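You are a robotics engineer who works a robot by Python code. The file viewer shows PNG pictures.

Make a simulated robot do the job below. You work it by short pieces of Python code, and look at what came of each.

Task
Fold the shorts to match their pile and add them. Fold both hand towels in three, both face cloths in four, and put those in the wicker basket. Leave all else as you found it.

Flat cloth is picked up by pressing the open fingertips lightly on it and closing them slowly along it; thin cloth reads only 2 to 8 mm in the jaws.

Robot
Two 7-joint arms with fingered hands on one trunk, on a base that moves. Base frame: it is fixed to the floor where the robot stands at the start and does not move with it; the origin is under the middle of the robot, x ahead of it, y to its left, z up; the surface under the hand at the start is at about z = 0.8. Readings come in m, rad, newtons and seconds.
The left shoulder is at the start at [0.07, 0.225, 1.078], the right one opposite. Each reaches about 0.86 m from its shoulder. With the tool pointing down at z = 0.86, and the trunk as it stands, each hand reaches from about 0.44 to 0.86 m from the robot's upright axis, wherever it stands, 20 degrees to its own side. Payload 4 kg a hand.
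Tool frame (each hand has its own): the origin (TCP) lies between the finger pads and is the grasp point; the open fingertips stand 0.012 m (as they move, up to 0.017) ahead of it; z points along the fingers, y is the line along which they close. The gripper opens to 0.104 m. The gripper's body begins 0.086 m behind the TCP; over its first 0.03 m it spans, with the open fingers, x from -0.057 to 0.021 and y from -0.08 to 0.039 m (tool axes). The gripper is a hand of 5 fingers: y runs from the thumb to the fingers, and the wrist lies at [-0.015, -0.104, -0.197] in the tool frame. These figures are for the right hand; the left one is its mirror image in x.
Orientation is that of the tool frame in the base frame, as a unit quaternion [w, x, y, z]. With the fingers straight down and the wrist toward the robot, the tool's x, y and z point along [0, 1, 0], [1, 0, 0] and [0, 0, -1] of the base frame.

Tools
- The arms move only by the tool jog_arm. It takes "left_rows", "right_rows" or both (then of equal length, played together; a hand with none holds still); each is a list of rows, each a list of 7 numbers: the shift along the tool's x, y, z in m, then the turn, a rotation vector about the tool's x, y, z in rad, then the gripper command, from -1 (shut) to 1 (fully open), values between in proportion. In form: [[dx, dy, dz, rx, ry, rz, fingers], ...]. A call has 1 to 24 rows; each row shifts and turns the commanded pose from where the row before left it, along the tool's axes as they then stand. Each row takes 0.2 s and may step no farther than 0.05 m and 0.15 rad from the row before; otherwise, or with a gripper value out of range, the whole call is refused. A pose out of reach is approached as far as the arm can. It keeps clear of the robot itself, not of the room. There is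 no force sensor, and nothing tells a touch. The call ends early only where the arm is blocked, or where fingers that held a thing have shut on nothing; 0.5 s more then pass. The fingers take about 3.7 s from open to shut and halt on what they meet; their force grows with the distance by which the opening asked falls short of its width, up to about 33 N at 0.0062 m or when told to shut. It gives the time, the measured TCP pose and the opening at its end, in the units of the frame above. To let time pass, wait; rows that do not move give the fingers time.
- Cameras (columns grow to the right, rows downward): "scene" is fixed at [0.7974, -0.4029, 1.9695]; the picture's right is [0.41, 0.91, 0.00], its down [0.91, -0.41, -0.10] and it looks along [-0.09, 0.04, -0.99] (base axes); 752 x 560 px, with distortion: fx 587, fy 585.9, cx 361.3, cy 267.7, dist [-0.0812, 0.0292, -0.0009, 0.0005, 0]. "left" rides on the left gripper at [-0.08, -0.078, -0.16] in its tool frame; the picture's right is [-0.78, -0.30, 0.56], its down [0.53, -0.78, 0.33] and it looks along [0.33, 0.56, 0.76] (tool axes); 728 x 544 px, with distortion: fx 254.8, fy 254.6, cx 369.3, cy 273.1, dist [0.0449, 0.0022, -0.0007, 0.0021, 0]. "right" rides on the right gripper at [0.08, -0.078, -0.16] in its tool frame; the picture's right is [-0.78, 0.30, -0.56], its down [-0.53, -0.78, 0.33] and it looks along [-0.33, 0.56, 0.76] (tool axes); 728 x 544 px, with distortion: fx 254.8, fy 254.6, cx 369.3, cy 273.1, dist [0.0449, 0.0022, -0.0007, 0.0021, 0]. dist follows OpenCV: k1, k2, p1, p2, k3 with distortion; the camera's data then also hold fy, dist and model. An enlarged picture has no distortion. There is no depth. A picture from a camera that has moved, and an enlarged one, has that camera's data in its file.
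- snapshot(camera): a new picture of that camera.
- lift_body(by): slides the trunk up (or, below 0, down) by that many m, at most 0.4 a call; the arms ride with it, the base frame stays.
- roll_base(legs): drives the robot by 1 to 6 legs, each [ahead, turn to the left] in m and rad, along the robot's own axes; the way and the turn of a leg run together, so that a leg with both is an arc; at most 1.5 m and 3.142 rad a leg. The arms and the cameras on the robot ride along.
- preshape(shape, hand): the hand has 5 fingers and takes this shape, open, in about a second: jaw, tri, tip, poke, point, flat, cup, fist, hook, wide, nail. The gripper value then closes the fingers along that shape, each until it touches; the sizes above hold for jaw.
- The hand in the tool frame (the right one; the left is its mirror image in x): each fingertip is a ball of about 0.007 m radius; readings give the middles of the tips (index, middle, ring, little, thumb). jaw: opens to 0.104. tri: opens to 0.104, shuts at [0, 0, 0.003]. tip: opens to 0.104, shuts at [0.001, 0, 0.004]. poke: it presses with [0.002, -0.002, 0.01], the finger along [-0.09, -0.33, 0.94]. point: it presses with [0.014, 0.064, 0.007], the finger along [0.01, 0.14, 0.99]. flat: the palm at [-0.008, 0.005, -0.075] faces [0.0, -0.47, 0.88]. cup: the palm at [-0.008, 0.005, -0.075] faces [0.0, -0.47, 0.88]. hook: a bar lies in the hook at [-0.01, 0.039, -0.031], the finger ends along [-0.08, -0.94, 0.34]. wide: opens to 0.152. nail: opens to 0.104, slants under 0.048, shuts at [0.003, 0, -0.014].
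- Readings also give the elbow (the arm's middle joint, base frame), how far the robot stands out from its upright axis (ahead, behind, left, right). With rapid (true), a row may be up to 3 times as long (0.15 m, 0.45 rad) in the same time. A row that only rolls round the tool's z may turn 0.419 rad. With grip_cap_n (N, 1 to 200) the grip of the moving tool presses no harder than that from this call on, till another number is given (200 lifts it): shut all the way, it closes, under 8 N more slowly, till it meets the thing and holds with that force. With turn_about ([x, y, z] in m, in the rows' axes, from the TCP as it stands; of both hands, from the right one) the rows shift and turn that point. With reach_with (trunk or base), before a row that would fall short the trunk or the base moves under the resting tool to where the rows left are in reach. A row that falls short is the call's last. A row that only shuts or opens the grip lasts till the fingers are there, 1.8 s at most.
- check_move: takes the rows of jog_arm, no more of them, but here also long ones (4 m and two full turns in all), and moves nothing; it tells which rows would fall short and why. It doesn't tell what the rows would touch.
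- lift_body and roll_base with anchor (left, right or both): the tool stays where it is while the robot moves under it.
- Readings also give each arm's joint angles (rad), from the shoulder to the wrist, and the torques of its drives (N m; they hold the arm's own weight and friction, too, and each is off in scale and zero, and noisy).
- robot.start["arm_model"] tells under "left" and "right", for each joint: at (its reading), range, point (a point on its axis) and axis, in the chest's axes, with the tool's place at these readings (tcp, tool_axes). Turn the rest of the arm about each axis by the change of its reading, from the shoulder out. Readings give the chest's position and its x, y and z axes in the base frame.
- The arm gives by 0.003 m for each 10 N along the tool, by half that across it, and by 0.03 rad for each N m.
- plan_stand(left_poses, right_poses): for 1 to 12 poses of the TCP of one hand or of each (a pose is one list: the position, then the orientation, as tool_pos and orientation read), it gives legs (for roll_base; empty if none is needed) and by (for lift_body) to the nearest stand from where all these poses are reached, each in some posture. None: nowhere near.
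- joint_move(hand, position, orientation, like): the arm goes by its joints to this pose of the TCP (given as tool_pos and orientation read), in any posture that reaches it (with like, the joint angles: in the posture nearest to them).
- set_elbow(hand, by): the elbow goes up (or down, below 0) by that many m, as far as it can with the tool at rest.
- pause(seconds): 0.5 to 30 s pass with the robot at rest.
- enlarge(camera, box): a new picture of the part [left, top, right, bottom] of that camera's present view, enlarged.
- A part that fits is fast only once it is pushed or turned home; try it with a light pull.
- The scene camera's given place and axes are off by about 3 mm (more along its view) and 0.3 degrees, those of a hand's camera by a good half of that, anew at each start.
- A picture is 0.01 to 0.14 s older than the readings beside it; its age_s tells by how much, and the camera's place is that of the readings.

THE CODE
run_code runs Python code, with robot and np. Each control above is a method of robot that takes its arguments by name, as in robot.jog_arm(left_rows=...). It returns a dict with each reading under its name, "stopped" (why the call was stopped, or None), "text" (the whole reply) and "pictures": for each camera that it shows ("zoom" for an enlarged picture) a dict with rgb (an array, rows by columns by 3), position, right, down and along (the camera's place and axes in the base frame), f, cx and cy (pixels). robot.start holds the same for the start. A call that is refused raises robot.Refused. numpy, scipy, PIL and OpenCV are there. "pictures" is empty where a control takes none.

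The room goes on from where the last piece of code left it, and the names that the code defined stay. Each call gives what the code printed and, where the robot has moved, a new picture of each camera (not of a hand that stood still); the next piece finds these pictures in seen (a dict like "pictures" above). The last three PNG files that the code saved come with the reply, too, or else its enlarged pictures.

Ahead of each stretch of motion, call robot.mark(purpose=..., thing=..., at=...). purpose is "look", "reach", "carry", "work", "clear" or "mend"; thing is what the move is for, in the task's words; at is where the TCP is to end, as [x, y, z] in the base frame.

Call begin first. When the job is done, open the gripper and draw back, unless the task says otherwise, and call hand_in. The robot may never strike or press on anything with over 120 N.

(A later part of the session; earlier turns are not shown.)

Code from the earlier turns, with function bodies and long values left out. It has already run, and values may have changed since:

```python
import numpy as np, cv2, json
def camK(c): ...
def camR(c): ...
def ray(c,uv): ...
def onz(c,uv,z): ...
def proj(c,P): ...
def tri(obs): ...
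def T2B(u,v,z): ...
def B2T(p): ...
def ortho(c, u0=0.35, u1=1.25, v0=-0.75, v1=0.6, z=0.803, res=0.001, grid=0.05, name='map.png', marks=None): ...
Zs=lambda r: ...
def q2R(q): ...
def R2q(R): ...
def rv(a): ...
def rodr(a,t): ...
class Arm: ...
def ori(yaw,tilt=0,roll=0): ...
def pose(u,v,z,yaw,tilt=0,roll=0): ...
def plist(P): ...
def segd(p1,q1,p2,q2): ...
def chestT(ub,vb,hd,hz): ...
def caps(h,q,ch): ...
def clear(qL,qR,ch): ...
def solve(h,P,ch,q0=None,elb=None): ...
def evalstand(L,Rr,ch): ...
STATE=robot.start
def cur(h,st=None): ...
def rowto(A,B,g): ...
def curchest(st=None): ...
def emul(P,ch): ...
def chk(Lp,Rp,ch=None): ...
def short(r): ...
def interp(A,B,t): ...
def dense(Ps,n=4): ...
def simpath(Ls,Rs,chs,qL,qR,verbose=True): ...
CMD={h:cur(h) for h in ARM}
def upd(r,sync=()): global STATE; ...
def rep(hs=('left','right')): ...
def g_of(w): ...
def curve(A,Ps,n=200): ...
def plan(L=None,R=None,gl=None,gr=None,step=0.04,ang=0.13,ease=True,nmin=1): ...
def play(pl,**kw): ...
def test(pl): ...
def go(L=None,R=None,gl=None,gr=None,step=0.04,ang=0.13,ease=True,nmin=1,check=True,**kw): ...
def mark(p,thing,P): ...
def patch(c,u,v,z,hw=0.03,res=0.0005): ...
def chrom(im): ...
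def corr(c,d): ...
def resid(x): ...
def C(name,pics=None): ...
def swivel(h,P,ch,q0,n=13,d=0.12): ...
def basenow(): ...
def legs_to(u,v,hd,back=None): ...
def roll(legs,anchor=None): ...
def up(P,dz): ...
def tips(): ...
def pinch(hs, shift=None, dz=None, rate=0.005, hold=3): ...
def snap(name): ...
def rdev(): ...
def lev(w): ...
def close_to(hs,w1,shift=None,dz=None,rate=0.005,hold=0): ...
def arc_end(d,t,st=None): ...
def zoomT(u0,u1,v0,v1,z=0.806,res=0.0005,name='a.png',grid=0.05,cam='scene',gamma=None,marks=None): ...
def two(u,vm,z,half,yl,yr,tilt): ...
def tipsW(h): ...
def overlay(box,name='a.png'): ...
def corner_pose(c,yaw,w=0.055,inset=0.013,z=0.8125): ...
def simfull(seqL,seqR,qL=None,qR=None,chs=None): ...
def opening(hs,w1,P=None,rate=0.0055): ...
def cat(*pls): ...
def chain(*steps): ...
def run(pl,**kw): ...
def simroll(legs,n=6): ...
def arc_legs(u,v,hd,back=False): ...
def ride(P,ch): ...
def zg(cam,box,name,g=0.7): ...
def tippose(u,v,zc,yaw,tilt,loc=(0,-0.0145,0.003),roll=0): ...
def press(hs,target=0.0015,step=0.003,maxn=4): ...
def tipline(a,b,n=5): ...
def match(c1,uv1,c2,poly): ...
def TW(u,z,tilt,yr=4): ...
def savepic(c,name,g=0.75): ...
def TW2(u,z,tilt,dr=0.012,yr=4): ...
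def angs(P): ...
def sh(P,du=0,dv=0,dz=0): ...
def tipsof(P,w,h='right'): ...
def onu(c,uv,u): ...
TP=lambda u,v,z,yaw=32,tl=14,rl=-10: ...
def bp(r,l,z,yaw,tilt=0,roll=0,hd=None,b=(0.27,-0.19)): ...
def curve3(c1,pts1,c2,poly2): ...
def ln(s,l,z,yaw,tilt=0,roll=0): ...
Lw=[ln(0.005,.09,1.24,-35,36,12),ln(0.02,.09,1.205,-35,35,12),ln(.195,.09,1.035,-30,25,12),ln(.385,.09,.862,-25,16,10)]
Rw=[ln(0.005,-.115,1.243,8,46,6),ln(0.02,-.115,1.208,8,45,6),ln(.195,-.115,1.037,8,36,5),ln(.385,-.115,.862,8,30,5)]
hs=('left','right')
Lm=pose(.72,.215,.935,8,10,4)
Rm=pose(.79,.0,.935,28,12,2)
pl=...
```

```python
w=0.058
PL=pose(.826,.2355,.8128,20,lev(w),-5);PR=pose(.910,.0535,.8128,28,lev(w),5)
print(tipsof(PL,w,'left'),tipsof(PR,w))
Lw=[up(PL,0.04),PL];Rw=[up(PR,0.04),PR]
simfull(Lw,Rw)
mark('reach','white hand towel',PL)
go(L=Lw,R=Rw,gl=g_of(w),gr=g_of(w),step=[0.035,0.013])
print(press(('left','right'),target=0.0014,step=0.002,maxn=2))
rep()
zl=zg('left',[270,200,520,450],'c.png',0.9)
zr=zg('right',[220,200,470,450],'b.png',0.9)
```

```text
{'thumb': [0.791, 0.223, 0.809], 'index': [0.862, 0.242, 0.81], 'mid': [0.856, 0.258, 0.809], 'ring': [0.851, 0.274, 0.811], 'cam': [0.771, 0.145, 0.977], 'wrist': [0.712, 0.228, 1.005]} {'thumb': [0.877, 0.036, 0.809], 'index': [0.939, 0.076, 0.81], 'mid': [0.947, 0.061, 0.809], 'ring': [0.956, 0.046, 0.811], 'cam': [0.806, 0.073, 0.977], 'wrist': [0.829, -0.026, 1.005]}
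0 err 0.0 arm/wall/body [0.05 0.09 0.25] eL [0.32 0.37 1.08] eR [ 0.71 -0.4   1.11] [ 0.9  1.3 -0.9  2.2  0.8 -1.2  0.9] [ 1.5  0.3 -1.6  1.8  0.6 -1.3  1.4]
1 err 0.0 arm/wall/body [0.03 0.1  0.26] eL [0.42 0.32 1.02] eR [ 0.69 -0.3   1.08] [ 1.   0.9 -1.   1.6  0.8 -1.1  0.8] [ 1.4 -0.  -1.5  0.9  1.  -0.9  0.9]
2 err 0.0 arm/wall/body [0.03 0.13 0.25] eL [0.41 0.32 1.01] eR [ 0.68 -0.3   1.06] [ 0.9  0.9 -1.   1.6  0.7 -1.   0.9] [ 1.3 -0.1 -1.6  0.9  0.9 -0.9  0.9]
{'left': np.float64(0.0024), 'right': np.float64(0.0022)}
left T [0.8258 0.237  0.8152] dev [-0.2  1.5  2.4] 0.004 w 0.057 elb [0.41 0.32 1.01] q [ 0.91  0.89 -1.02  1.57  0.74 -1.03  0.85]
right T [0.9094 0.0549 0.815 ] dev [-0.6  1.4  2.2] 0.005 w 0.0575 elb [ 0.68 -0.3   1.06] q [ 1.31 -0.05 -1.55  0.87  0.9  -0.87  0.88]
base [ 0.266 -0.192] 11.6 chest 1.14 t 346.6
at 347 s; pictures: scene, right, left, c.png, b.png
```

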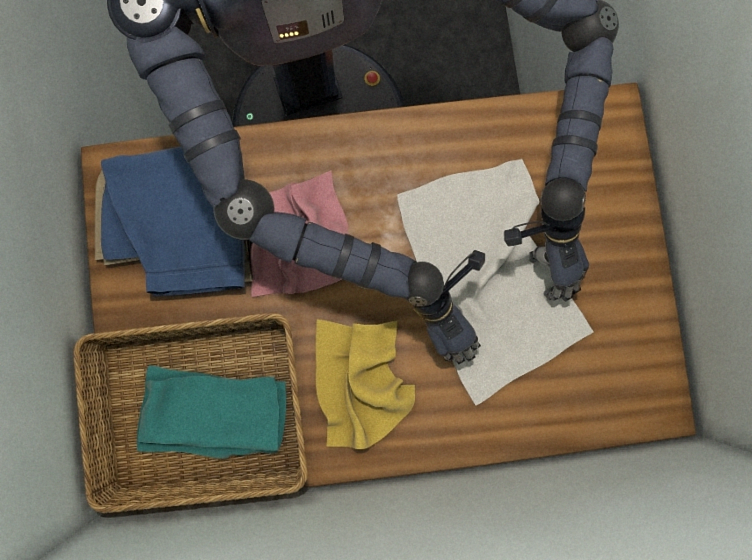

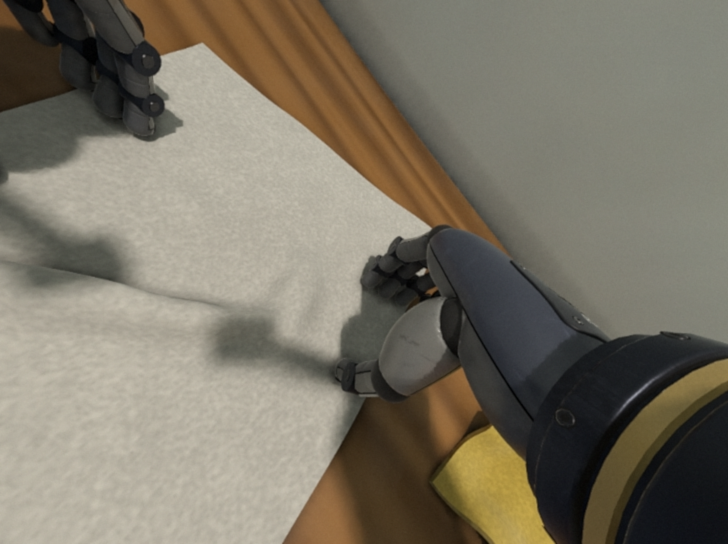

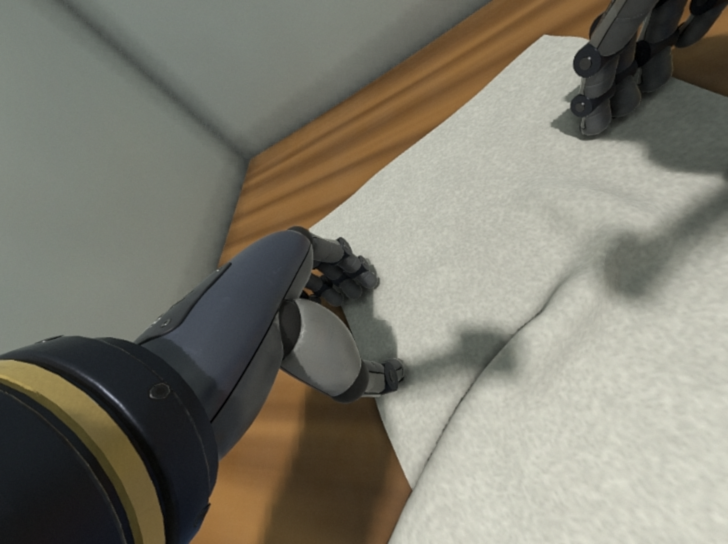

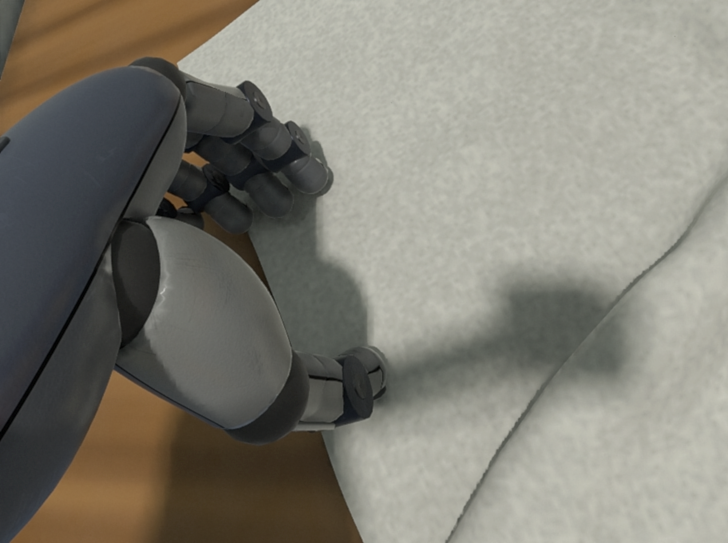

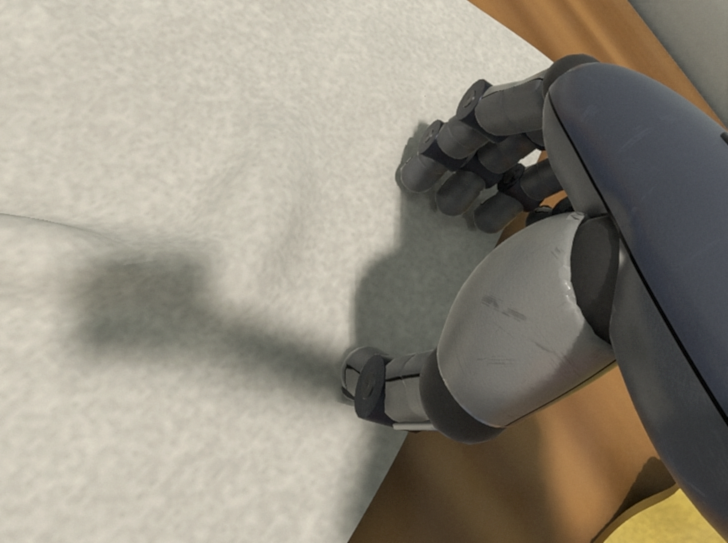

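```python
close_to(('left','right'),0.0,hold=3)
rep(); tips()
zl=zg('left',[290,220,490,420],'c.png',0.9)
zr=zg('right',[250,220,450,420],'b.png',0.9)
zs=zoomT(0.5,1.15,-0.15,0.45,z=0.805,res=0.0009,name='a.png',gamma=0.9)
```

```text
left T [0.8259 0.2368 0.8146] dev [-0.1  1.3  1.8] 0.005 w 0.0074 elb [0.41 0.32 1.01] q [ 0.88  0.9  -1.01  1.6   0.69 -1.    0.9 ]
right T [0.9099 0.0548 0.815 ] dev [-0.1  1.3  2.2] 0.007 w 0.0 elb [ 0.69 -0.3   1.06] q [ 1.31 -0.03 -1.59  0.93  0.85 -0.85  0.96]
base [ 0.266 -0.192] 11.6 chest 1.141 t 350.1
left [[-0.0078, 0.0113, 0.0032], [0.0112, 0.0132, 0.0038], [0.0269, 0.0062, 0.0007], [0.0018, 0.0013, -0.0024]] [10.31, 4.41, 7.39, 3.26, -0.19, 0.31, -0.06]
right [[0.0068, 0.0066, 0.0053], [-0.0086, 0.0004, 0.0031], [-0.028, -0.0001, -0.0008], [-0.0006, 0.0022, 0.0021]] [11.4, -1.09, 3.18, 2.81, -0.24, 0.44, -0.03]
at 352 s; pictures: scene, right, left, c.png, b.png, a.png
```

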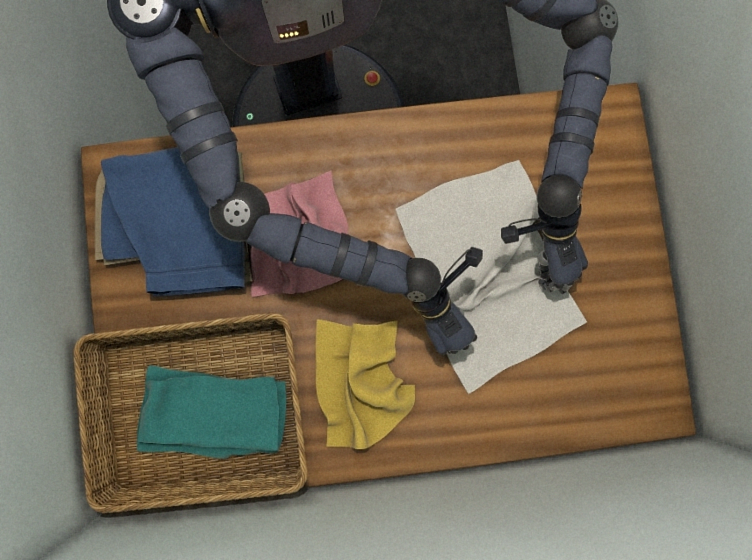

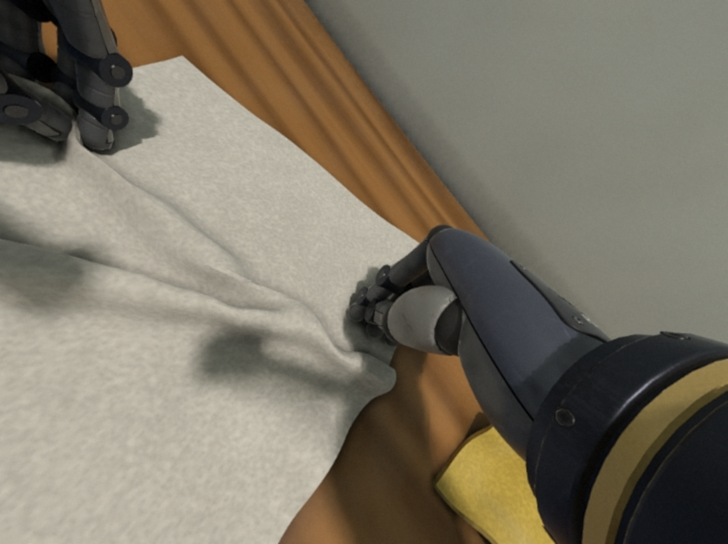

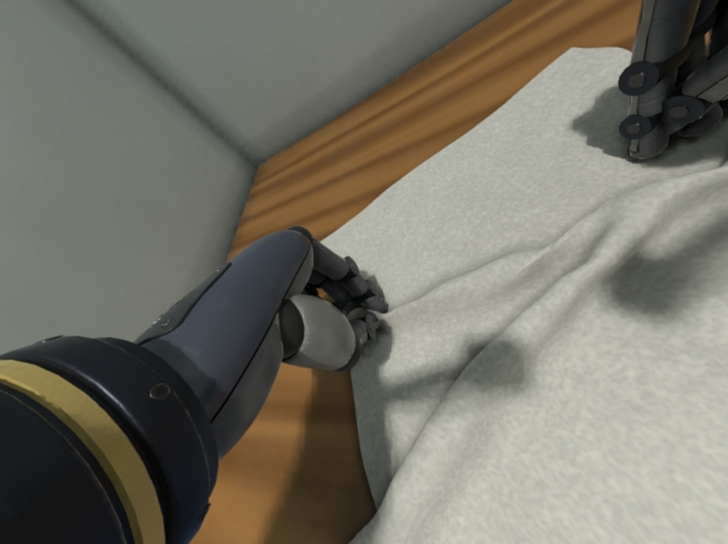

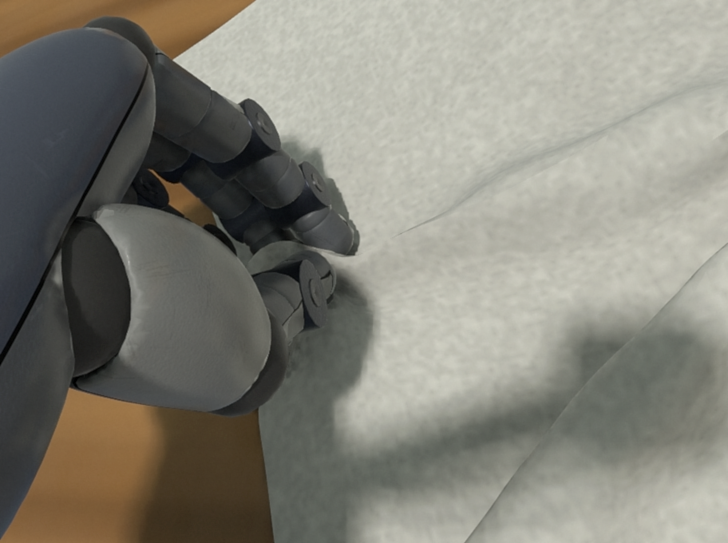

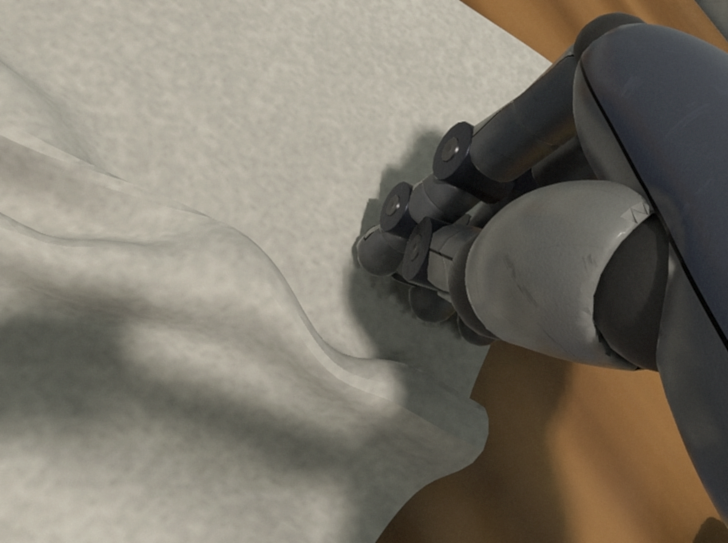

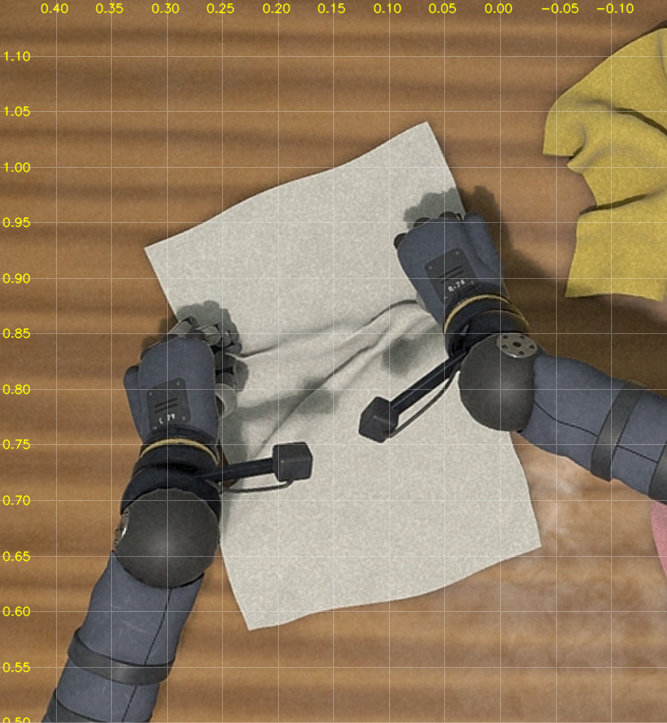

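```python
mark('mend','white hand towel',pose(.935,.063,.8128,0))
hs=('right',)
d=np.array([np.cos(np.radians(20)),np.sin(np.radians(20))])
Pd=pose(.910+0.014*d[0],.0535+0.014*d[1],.8145,27,-2,3)
Pu=pose(.910+0.026*d[0],.0535+0.026*d[1],.826,26,lev(.078),3)
pl=chain(lambda:opening(hs,0.078,{'right':Pd}),lambda:plan(None,[Pu],step=0.012))
run(pl)
rep()
zr=zg('right',[200,180,490,470],'b.png',0.9)
zs=zoomT(0.6,1.15,-0.1,0.4,z=0.805,res=0.0008,name='a.png',gamma=0.9)
```

```text
left T [0.8256 0.2368 0.8146] dev [-0.4  1.3  1.8] 0.005 w 0.0055 elb [0.41 0.32 1.01] q [ 0.88  0.9  -1.01  1.6   0.69 -1.01  0.9 ]
right T [0.9334 0.0641 0.8259] dev [-1.1  1.7 -0.1] 0.004 w 0.0791 elb [ 0.67 -0.26  1.07] q [ 1.34 -0.18 -1.54  0.63  0.97 -0.87  0.76]
base [ 0.266 -0.192] 11.6 chest 1.141 t 356.0
at 356 s; pictures: scene, right, b.png, a.png
```

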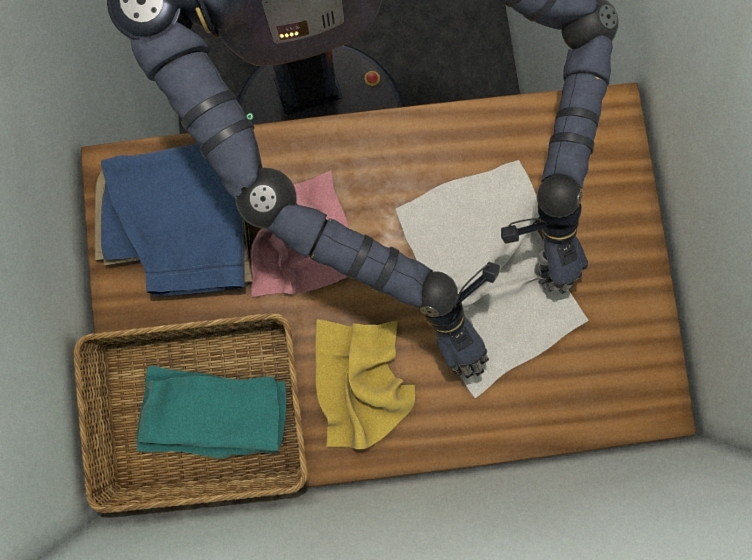

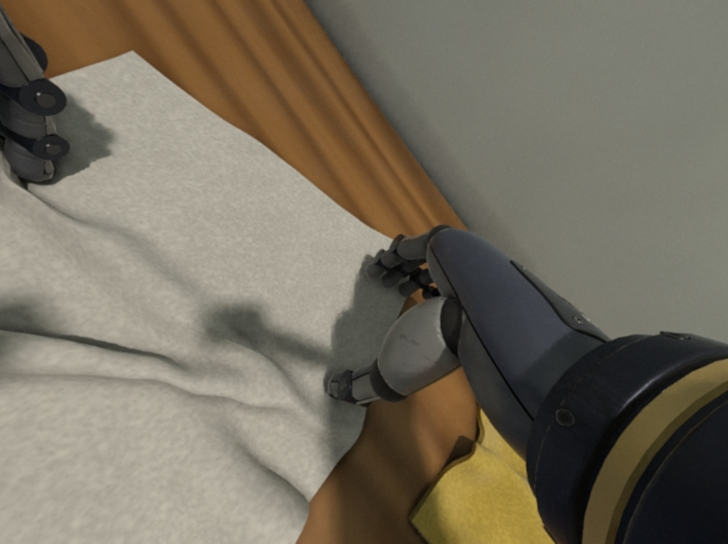

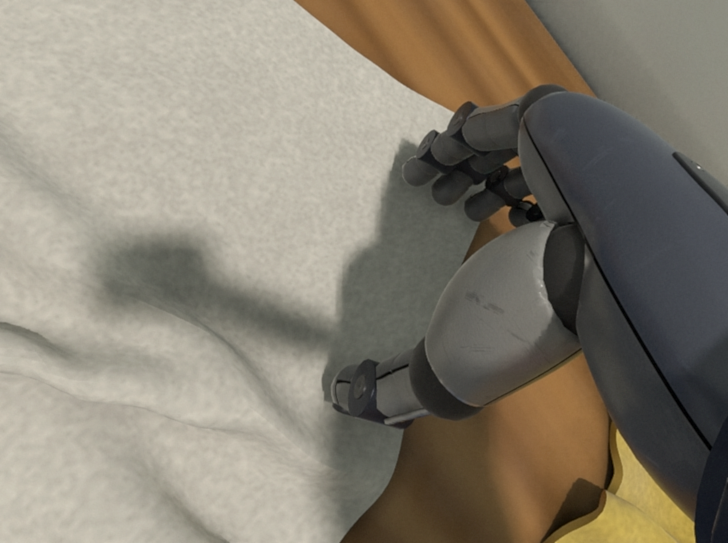

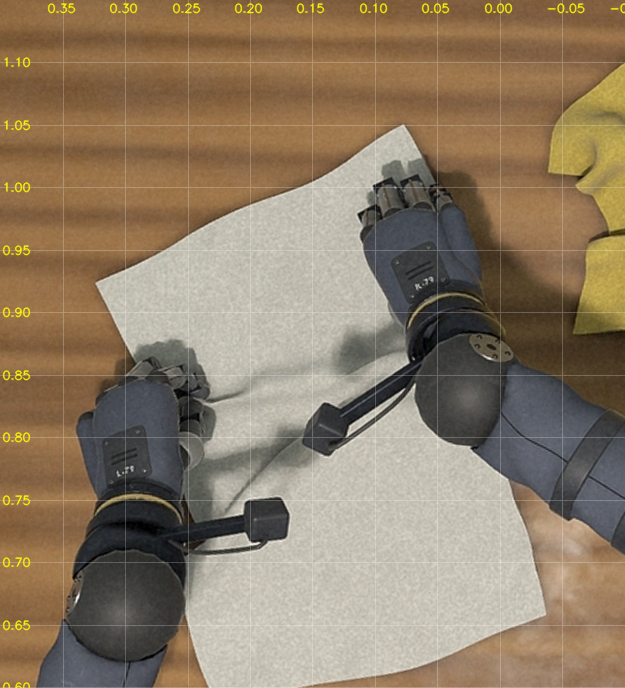

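```python
cr=snap('right'); ortho(cr,0.76,1.08,-0.05,0.22,z=0.805,res=0.0005,name='b.png',grid=0.02)
for uv in((476,222),(403,432),(396,470),(378,497),(342,540),(450,107),(385,70)): print(uv,B2T(onz(zr,uv,0.804)).round(3))
```

```text
(476, 222) [1.    0.051 0.804]
(403, 432) [0.903 0.012 0.804]
(396, 470) [0.892 0.005 0.804]
(378, 497) [0.881 0.005 0.804]
(342, 540) [0.863 0.006 0.804]
(450, 107) [1.036 0.108 0.804]
(385, 70) [1.012 0.143 0.804]
at 356 s; pictures: b.png
```

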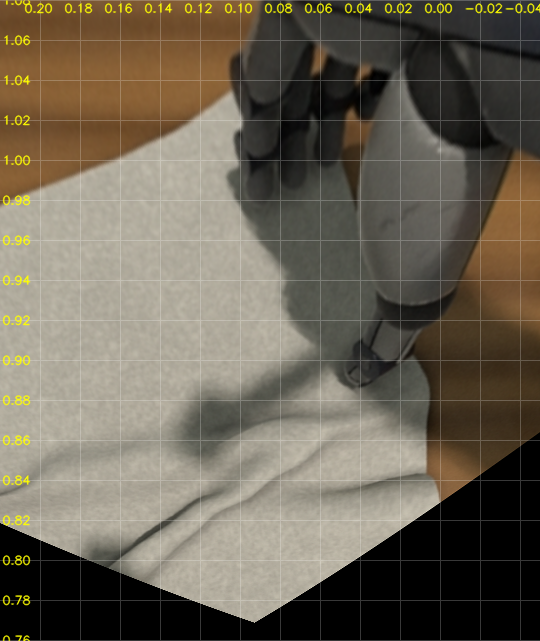

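```python
w=0.08
PR=pose(.902,.048,.8128,24,lev(w)+0.7,3)
print(tipsof(PR,w))
mark('reach','white hand towel',PR)
go(R=[up(PR,0.016),PR],gr=g_of(w),step=[0.02,0.008])
rep(('right',))
close_to(('right',),0.0,hold=3)
rep(); tips()
zr=zg('right',[250,220,450,420],'b.png',0.9)
zs=zoomT(0.6,1.15,-0.1,0.4,z=0.805,res=0.0008,name='a.png',gamma=0.9)
```

```text
{'thumb': [0.858, 0.029, 0.808], 'index': [0.943, 0.073, 0.811], 'mid': [0.949, 0.057, 0.81], 'ring': [0.957, 0.042, 0.813], 'cam': [0.797, 0.079, 0.974], 'wrist': [0.811, -0.02, 1.005]}
right T [0.9015 0.0501 0.8155] dev [-0.5  2.1  2.7] 0.005 w 0.081 elb [ 0.69 -0.3   1.06] q [ 1.33 -0.04 -1.62  0.94  0.85 -0.94  1.03]
base [ 0.266 -0.192] 11.6 chest 1.141 t 357.5
left T [0.8255 0.2368 0.8148] dev [-0.5  1.3  2. ] 0.005 w 0.0051 elb [0.41 0.32 1.01] q [ 0.88  0.9  -1.01  1.6   0.68 -1.01  0.9 ]
right T [0.9008 0.0501 0.8144] dev [-1.2  2.1  1.6] 0.008 w 0.0115 elb [ 0.69 -0.3   1.06] q [ 1.32 -0.02 -1.64  1.01  0.75 -0.93  1.13]
base [ 0.266 -0.192] 11.6 chest 1.141 t 361.4
left [[-0.0052, 0.0117, 0.0034], [0.0127, 0.0134, 0.0043], [0.0265, 0.0055, 0.0007], [0.0036, 0.0008, -0.0012]] [9.72, 4.41, 6.65, 2.99, -0.07, 0.22, -0.1]
right [[0.0136, 0.0149, 0.0037], [-0.0113, 0.016, 0.0042], [-0.0282, 0.011, 0.0005], [0.0044, -0.0008, -0.0019]] [12.0, -0.87, 3.6, 1.35, -0.52, 0.0, -0.11]
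at 361 s; pictures: scene, right, b.png, a.png
```

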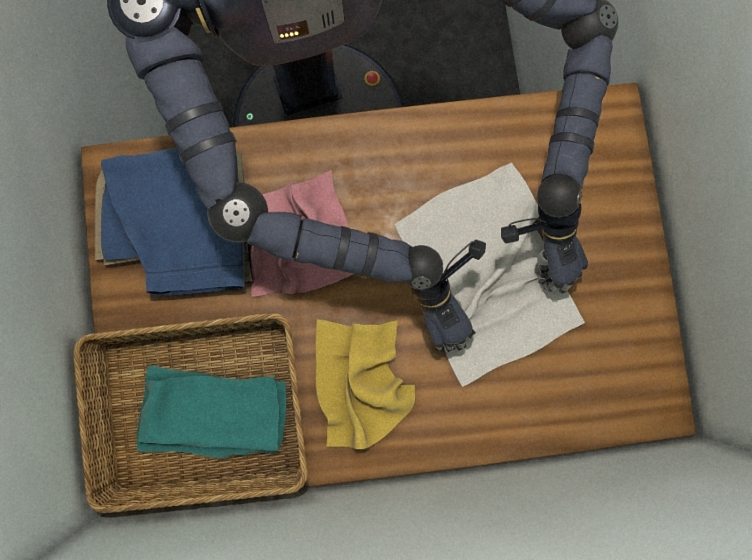

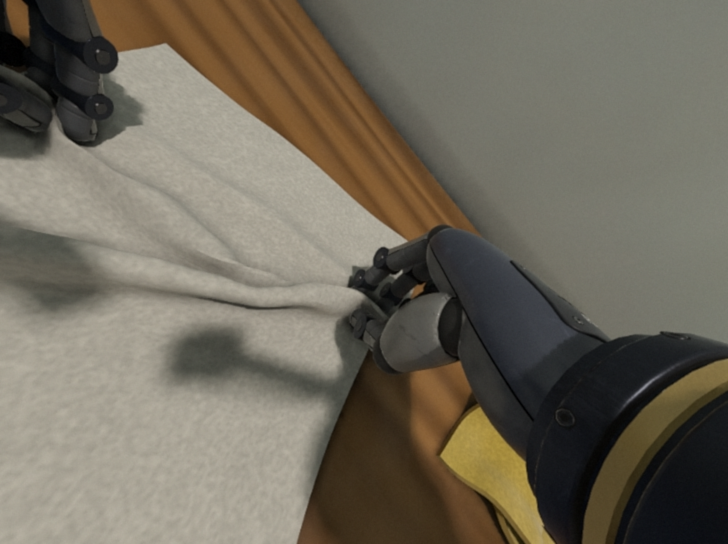

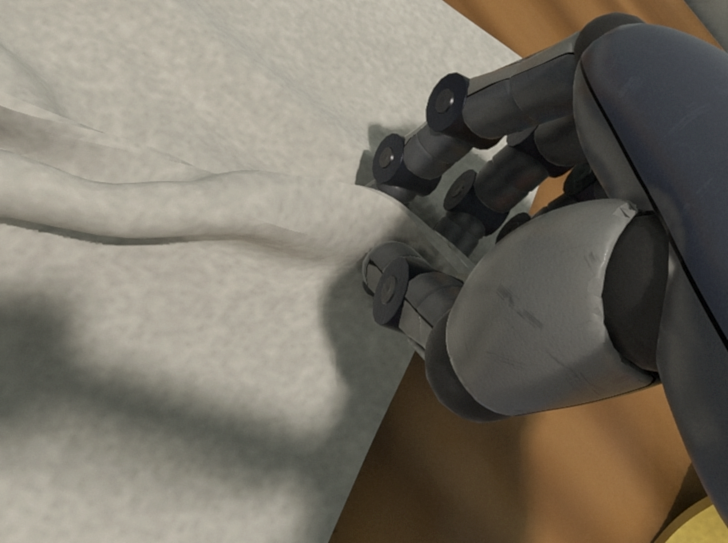

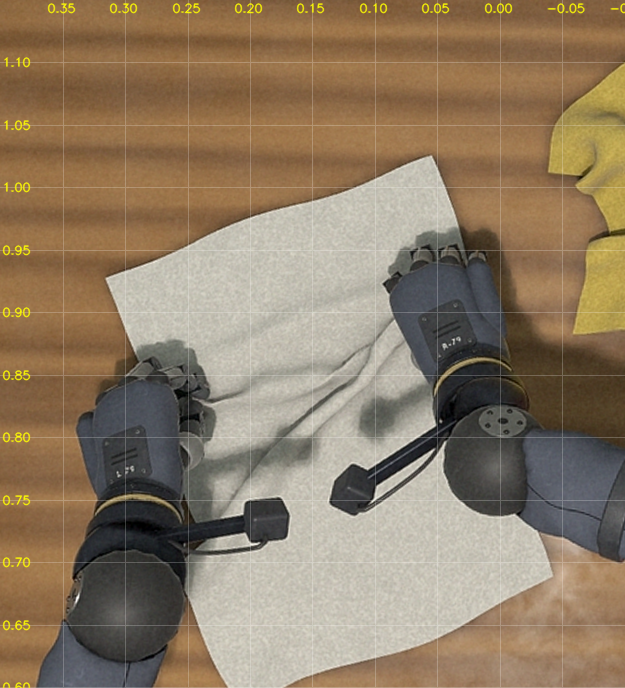

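```python
bu,bv,bh=basenow()
chB=chestT(bu,bv,-15,1.14)
def preturn(P,ch=None):
    return emul(P,ch or chB)
TL=pose(.985,-.322,1.215,-12,22,-6);TR=pose(.958,-.533,1.215,-1,20,3)
Lw=[sh(CMD['left'],-0.003,0.002,0.04),pose(.86,.17,1.04,18,12,-5),preturn(TL)]
Rw=[sh(CMD['right'],0.002,-0.004,0.04),pose(.935,-.028,1.04,25,11,3),preturn(TR)]
print([B2T(p[0]).round(3) for p in (Lw[-1],Rw[-1])],[round(float(np.linalg.norm(a[0]-b[0])),3) for a,b in zip([CMD['left']]+Lw,[CMD['right']]+Rw)])
qL,qR=simfull(Lw,Rw); print(test(plan(Lw,Rw)))
sw=swivel('right',TR,chB,qR,n=14,d=0.15)
for r in sw[:15]: print(r[0],r[1].round(2),r[2].round(3),round(r[3],2))
```

```text
[array([0.967, 0.013, 1.216]), array([ 1.037, -0.188,  1.216])] [0.202, 0.21, 0.212, 0.213]
0 err 0.0 arm/wall/body [0.02 0.14 0.25] eL [0.41 0.32 1.01] eR [ 0.69 -0.31  1.06] [ 0.9  0.9 -1.   1.6  0.7 -1.   0.9] [ 1.3 -0.  -1.6  1.   0.8 -0.9  1.1]
1 err 0.0 arm/wall/body [0.02 0.13 0.26] eL [0.41 0.33 1.03] eR [ 0.69 -0.32  1.08] [ 0.9  0.9 -1.   1.7  0.7 -1.1  0.9] [ 1.4  0.  -1.6  1.1  0.8 -1.   1.1]
2 err 0.0 arm/wall/body [0.03 0.13 0.28] eL [0.48 0.31 1.08] eR [ 0.71 -0.4   1.17] [ 1.3  0.8 -0.9  1.7  0.8 -1.4  0.9] [ 1.6  0.3 -1.5  1.3  1.  -1.1  0.9]
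3 err 0.0 arm/wall/body [0.04 0.17 0.3 ] eL [0.59 0.17 1.18] eR [ 0.69 -0.47  1.23] [ 1.7  0.2 -1.   1.2  0.7 -1.4  0.8] [ 1.8  0.5 -1.3  1.   1.3 -1.1  0.4]
[]
-13 [ 1.47 -0.03  0.02  1.02  0.21 -1.52 -0.12] [ 0.597 -0.503  1.128] 0.37
-12 [ 1.48  0.02 -0.07  1.02  0.3  -1.51 -0.07] [ 0.593 -0.517  1.129] 0.42
-11 [ 1.48  0.07 -0.17  1.02  0.39 -1.49 -0.02] [ 0.589 -0.532  1.13 ] 0.47
-10 [ 1.49  0.12 -0.26  1.02  0.47 -1.47  0.03] [ 0.584 -0.545  1.134] 0.52
-9 [ 1.51  0.17 -0.36  1.02  0.56 -1.44  0.08] [ 0.579 -0.558  1.138] 0.57
-8 [ 1.53  0.21 -0.46  1.02  0.65 -1.41  0.13] [ 0.573 -0.571  1.144] 0.6
-7 [ 1.55  0.26 -0.56  1.02  0.73 -1.38  0.17] [ 0.567 -0.582  1.151] 0.63
-6 [ 1.58  0.3  -0.66  1.02  0.81 -1.34  0.21] [ 0.561 -0.592  1.16 ] 0.67
-5 [ 1.62  0.34 -0.76  1.02  0.9  -1.3   0.24] [ 0.555 -0.602  1.169] 0.71
-4 [ 1.65  0.37 -0.86  1.02  0.97 -1.26  0.27] [ 0.548 -0.609  1.179] 0.75
-3 [ 1.7   0.4  -0.97  1.02  1.05 -1.21  0.3 ] [ 0.542 -0.616  1.19 ] 0.79
-2 [ 1.74  0.42 -1.07  1.02  1.13 -1.17  0.33] [ 0.536 -0.621  1.201] 0.82
-1 [ 1.79  0.44 -1.18  1.02  1.21 -1.12  0.35] [ 0.53  -0.625  1.213] 0.84
0 [ 1.84  0.46 -1.29  1.02  1.28 -1.08  0.37] [ 0.524 -0.628  1.225] 0.86
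0 [ 1.84  0.46 -1.29  1.02  1.28 -1.08  0.37] [ 0.524 -0.628  1.225] 0.86
at 361 s; pictures: scene
```

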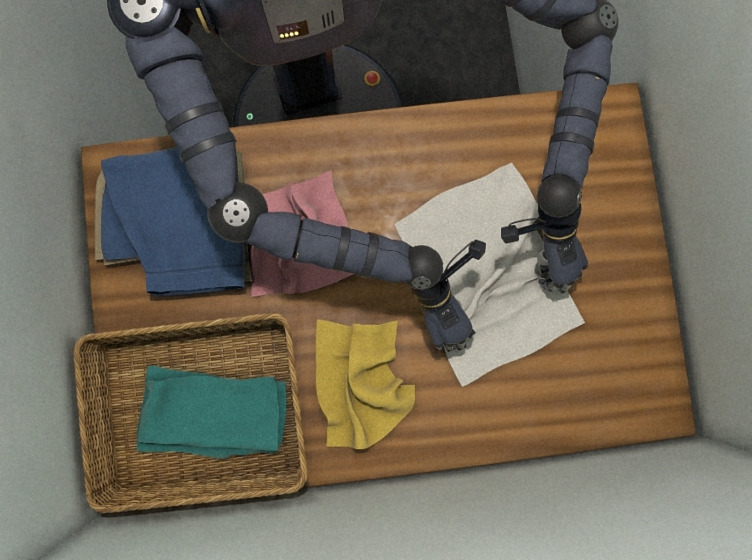

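```python
Lw=[sh(CMD['left'],-0.003,0.002,0.04),pose(.83,.222,1.11,18,14,-5),preturn(TL)]
Rw=[sh(CMD['right'],0.002,-0.004,0.04),pose(.912,.026,1.11,25,13,3),preturn(TR)]
qL,qR=simfull(Lw,Rw)
q0=[r for r in swivel('right',TR,chB,qR,n=14,d=0.15) if r[1][2]>-0.42][-1][1]; print(q0.round(2))
SL=[TL,pose(.972,-.324,1.112,-12,12,-6),pose(1.05,-.334,1.025,-12,22,-6),pose(1.122,-.343,.952,-12,34,-6),pose(1.07,-.335,.925,-12,28,-4),pose(1.008,-.327,.868,-12,24,-2)]
SR=[TR,pose(.942,-.535,1.112,-1,10,3),pose(1.02,-.545,1.025,-2,20,2),pose(1.09,-.553,.952,-5,36,1),pose(1.04,-.546,.925,-2,28,2),pose(.978,-.538,.868,0,20,4)]
simpath(SL,SR,[chB]*len(SL),qL,q0)
mark('carry','white hand towel',TL)
go(L=Lw,R=Rw,step=[0.015,0.03,0.035])
rep()
```

```text
0 err 0.0 arm/wall/body [0.02 0.14 0.25] eL [0.41 0.32 1.01] eR [ 0.69 -0.31  1.06] [ 0.9  0.9 -1.   1.6  0.7 -1.   0.9] [ 1.3 -0.  -1.6  1.   0.8 -0.9  1.1]
1 err 0.0 arm/wall/body [0.02 0.13 0.26] eL [0.41 0.33 1.03] eR [ 0.69 -0.32  1.08] [ 0.9  0.9 -1.   1.7  0.7 -1.1  0.9] [ 1.4  0.  -1.6  1.1  0.8 -1.   1.1]
2 err 0.0 arm/wall/body [0.03 0.12 0.27] eL [0.45 0.33 1.11] eR [ 0.7  -0.35  1.2 ] [ 1.4  0.9 -0.8  1.7  0.9 -1.4  0.8] [ 1.8  0.1 -1.4  1.2  1.  -1.2  0.9]
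3 err 0.0 arm/wall/body [0.04 0.16 0.29] eL [0.59 0.17 1.18] eR [ 0.69 -0.47  1.22] [ 1.7  0.2 -1.   1.2  0.7 -1.4  0.8] [ 1.8  0.5 -1.3  1.   1.3 -1.1  0.4]
[ 1.5   0.15 -0.33  1.02  0.54 -1.45  0.07]
0 err 0.0 arm/wall/body [0.05 0.09 0.29] eL [ 0.72 -0.02  1.18] eR [ 0.58 -0.55  1.14] [ 1.7  0.2 -1.   1.2  0.7 -1.4  0.8] [ 1.5  0.2 -0.3  1.   0.5 -1.4  0.1]
1 err 0.0 arm/wall/body [0.05 0.08 0.29] eL [ 0.72 -0.01  1.14] eR [ 0.57 -0.56  1.08] [ 1.5  0.3 -1.   1.3  0.7 -1.5  0.9] [ 1.3  0.2 -0.4  1.1  0.5 -1.5  0.1]
2 err 0.0 arm/wall/body [0.05 0.08 0.28] eL [ 0.72 -0.02  1.09] eR [ 0.57 -0.54  1.05] [ 1.4  0.2 -1.1  1.1  0.5 -1.1  0.9] [ 1.2  0.1 -0.4  0.9  0.5 -1.1  0. ]
3 err 0.0 arm/wall/body [0.04 0.08 0.26] eL [ 0.7  -0.06  1.06] eR [ 0.58 -0.51  1.05] [ 1.3  0.1 -1.1  0.7  0.2 -0.6  1.1] [ 1.2  0.  -0.4  0.4  0.5 -0.4 -0.1]
4 err 0.0 arm/wall/body [0.04 0.08 0.26] eL [ 0.7  -0.03  1.03] eR [ 0.55 -0.53  0.99] [ 1.2  0.2 -1.2  1.   0.2 -0.8  1.1] [ 1.   0.1 -0.4  0.8  0.5 -0.7 -0.1]
5 err 0.0 arm/wall/body [0.05 0.08 0.24] eL [0.69 0.   1.  ] eR [ 0.51 -0.55  0.94] [ 1.1  0.3 -1.2  1.2  0.1 -1.   1.2] [ 0.9  0.2 -0.4  1.1  0.5 -0.9 -0. ]
left T [0.9666 0.0139 1.2165] dev [-0.5  0.7  1. ] 0.004 w 0.0041 elb [0.59 0.17 1.19] q [ 1.68  0.23 -1.    1.2   0.68 -1.42  0.84]
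right T [ 1.0361 -0.1857  1.2161] dev [-1.2  1.9  0.6] 0.003 w 0.0037 elb [ 0.69 -0.46  1.22] q [ 1.82  0.46 -1.24  1.03  1.24 -1.11  0.37]
base [ 0.266 -0.192] 11.6 chest 1.14 t 366.1
at 366 s; pictures: scene, right, left
```

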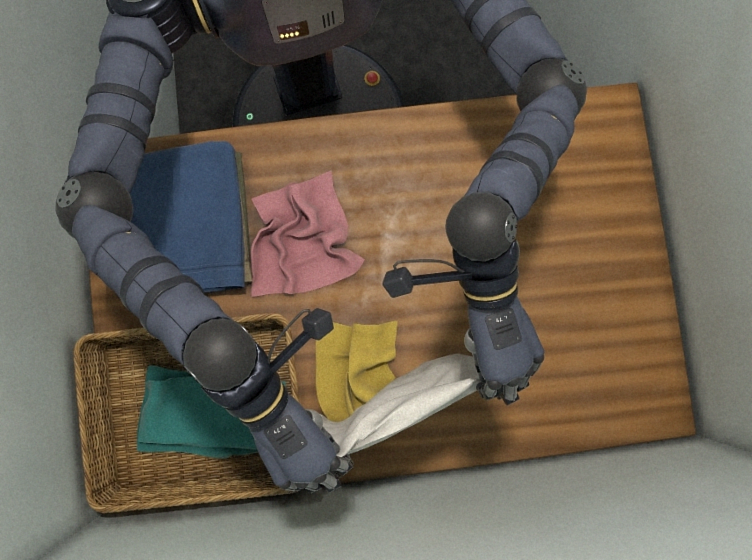

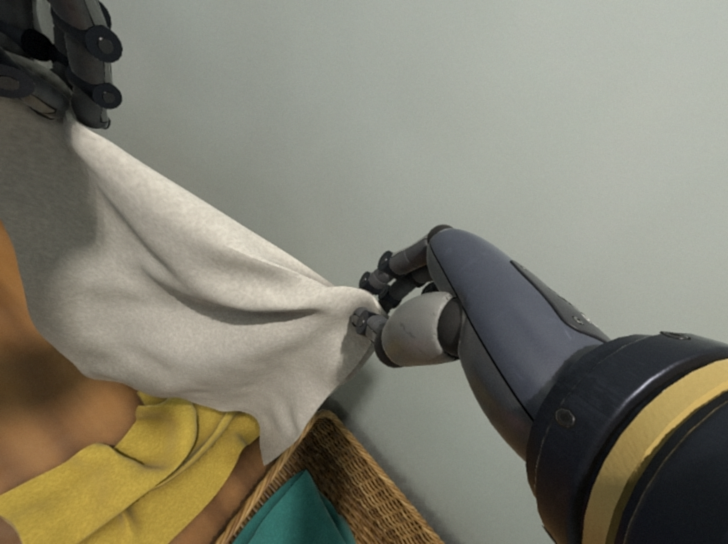

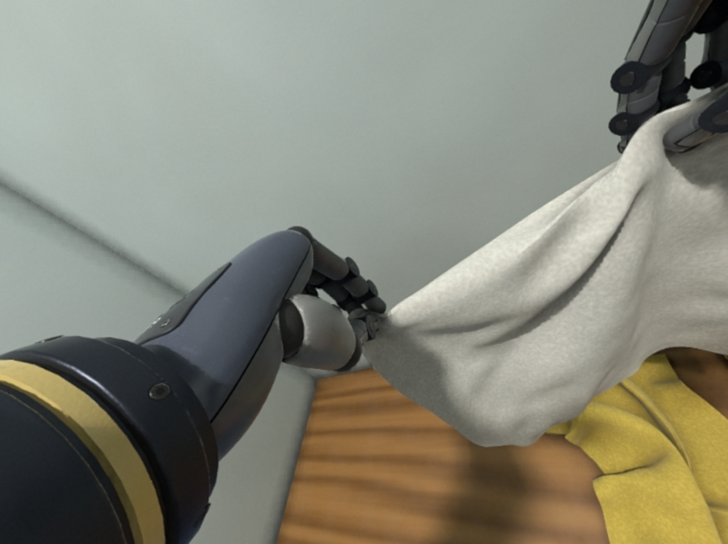

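```python
zl=zg('left',[290,90,728,480],'c.png',0.8)
zr=zg('right',[0,80,450,490],'b.png',0.8)
zs=zg('scene',[280,320,520,500],'a.png',0.8)
```

```text
at 368 s; pictures: c.png, b.png, a.png
```

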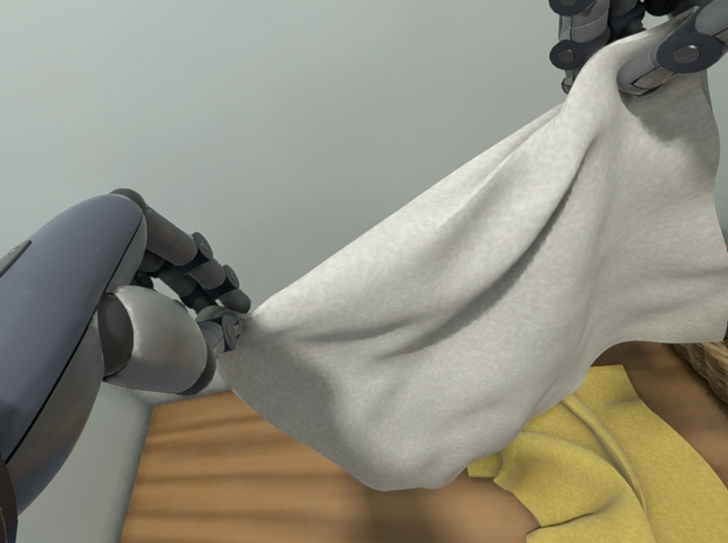

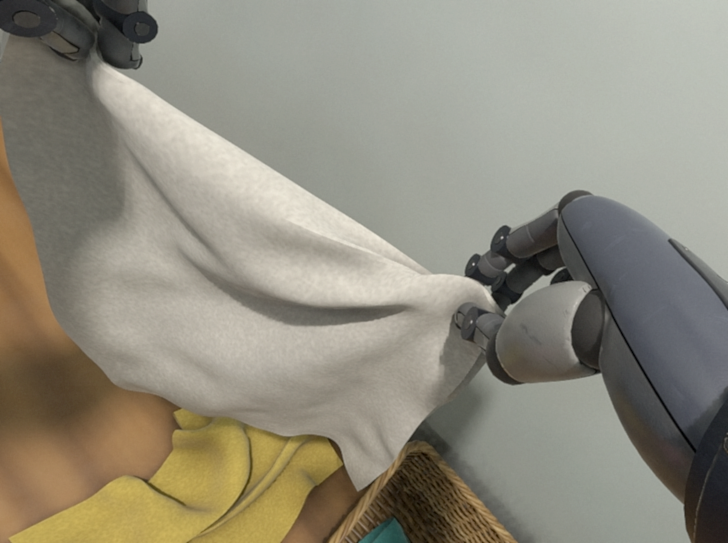

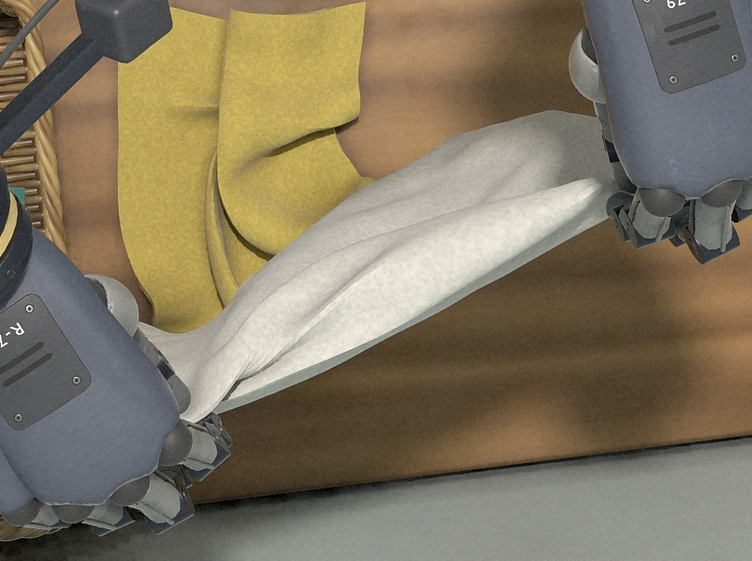

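```python
upd(robot.set_elbow(hand='right',by=-0.085)); rep(('right',))
t=np.radians(-15-basenow()[2])
simroll([[0,t]])
c0,C0=curchest(); e=C0.T@(np.array(STATE['right_elbow'])-c0); ev=B2T(chB[0]+chB[1]@e); print('elbow after turn',ev.round(3))
assert ev[1]>-0.575
roll([[0.0,float(t)]])
zs=zoomT(0.82,1.2,-0.7,-0.2,z=0.93,res=0.0007,name='a.png',gamma=0.8)
```

```text
right T [ 1.0369 -0.1846  1.2157] dev [-0.4  3.   0.2] 0.006 w 0.0037 elb [ 0.71 -0.38  1.14] q [ 1.51  0.19 -0.4   1.03  0.59 -1.44  0.11]
base [ 0.266 -0.192] 11.6 chest 1.14 t 370.1
end [  0.266  -0.192 -15.   ] {'left_tool_pos': [-0.32, -0.04, 1.0], 'right_tool_pos': [-0.53, -0.24, 1.04], 'left_elbow': [-0.02, 0.14, 0.72], 'right_elbow': [-0.56, -0.42, 0.69]}
elbow after turn [ 0.578 -0.562  1.14 ]
left T [ 0.9863 -0.3124  1.2165] dev [0. 0. 0.] 0.0 w 0.003 elb [ 0.71 -0.01  1.19] q [ 1.68  0.23 -0.99  1.2   0.69 -1.42  0.83]
right T [ 0.9621 -0.5215  1.2161] dev [0. 0. 0.] 0.0 w 0.0035 elb [ 0.58 -0.56  1.14] q [ 1.52  0.19 -0.4   1.03  0.59 -1.44  0.11]
base [ 0.267 -0.189] -14.0 chest 1.14 t 372.4
at 373 s; pictures: scene, right, left, a.png
```

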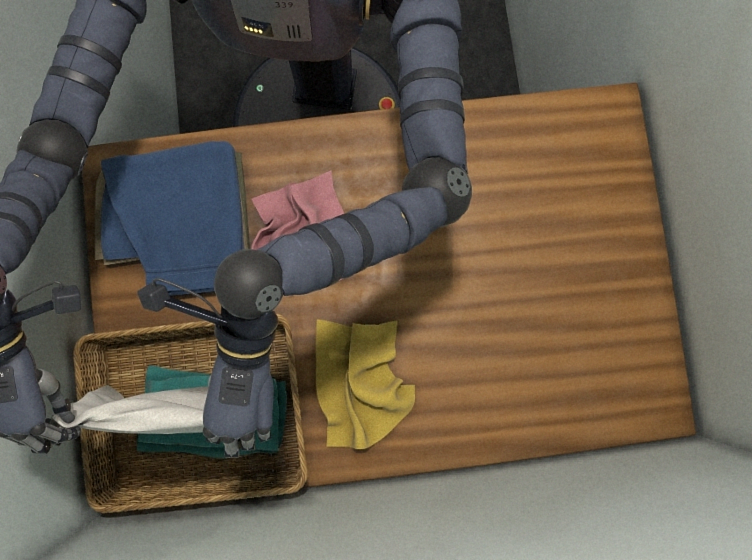

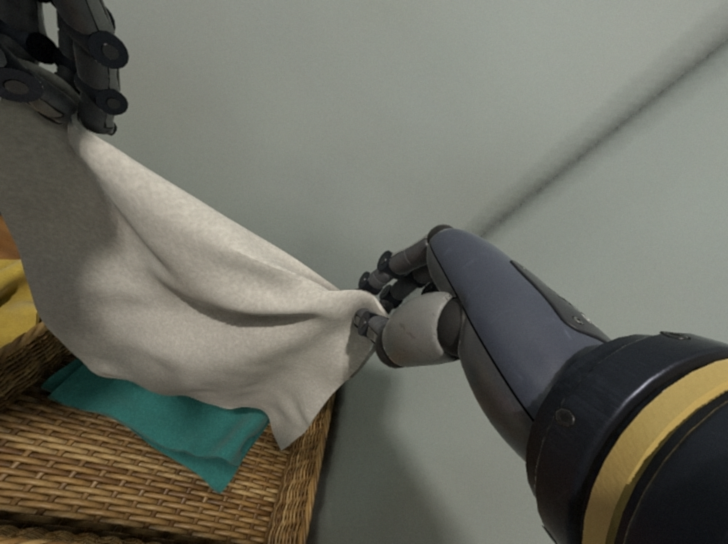

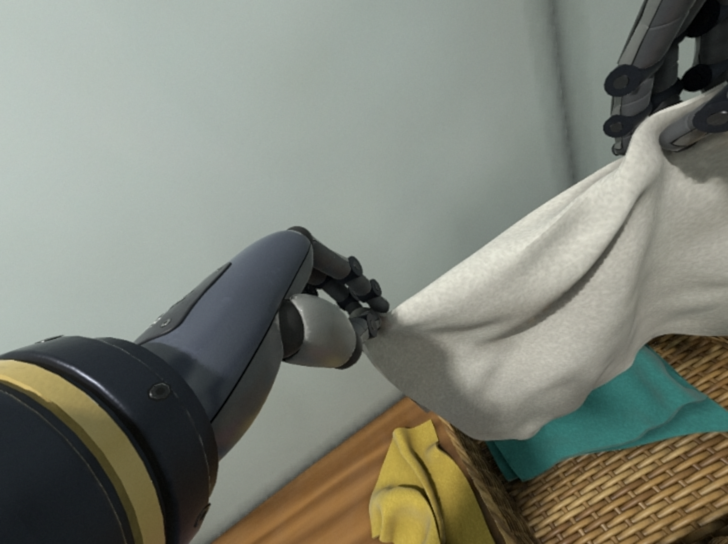

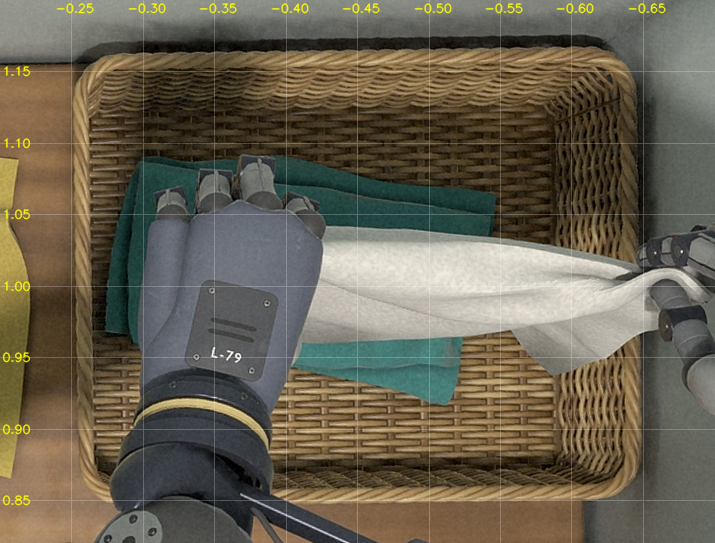

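```python
cl=snap('left');cr=snap('right');cs=snap('scene')
pS=proj(cs,T2B(0.937,-0.588,0.93))[0]
p,e=tri([(cr,(283,449)),(cs,tuple(pS))]);print('hem right corner',B2T(p).round(3),e)
for o in curve3(cr,[(266,411),(235,409),(200,400),(160,392),(120,378),(95,372),(70,350),(42,318)],cl,[(480,438),(505,440),(530,436),(552,417),(580,408),(597,388),(628,372),(642,346),(665,335),(727,335)]): print(o)
zr=zg('right',[0,250,350,500],'b.png',0.6)
zl=zg('left',[400,290,728,520],'c.png',0.6)
```

```text
hem right corner [ 0.934 -0.56   1.   ] [0.0027, 0.0027]
([0.975, -0.535, 0.967], 0.0021, [663.0, 336.0])
([0.925, -0.482, 1.089], 0.0, [686.0, 335.0])
([0.939, -0.456, 1.041], 0.0, [629.0, 369.0])
([1.017, -0.404, 0.793], 0.0, [551.0, 417.0])
([0.964, -0.376, 0.957], 0.0, [545.0, 423.0])
([0.968, -0.35, 0.938], 0.0, [526.0, 437.0])
([0.977, -0.32, 0.949], 0.0, [498.0, 439.0])
([0.883, -0.397, 1.226], 0.0, [641.0, 348.0])
at 375 s; pictures: b.png, c.png
```

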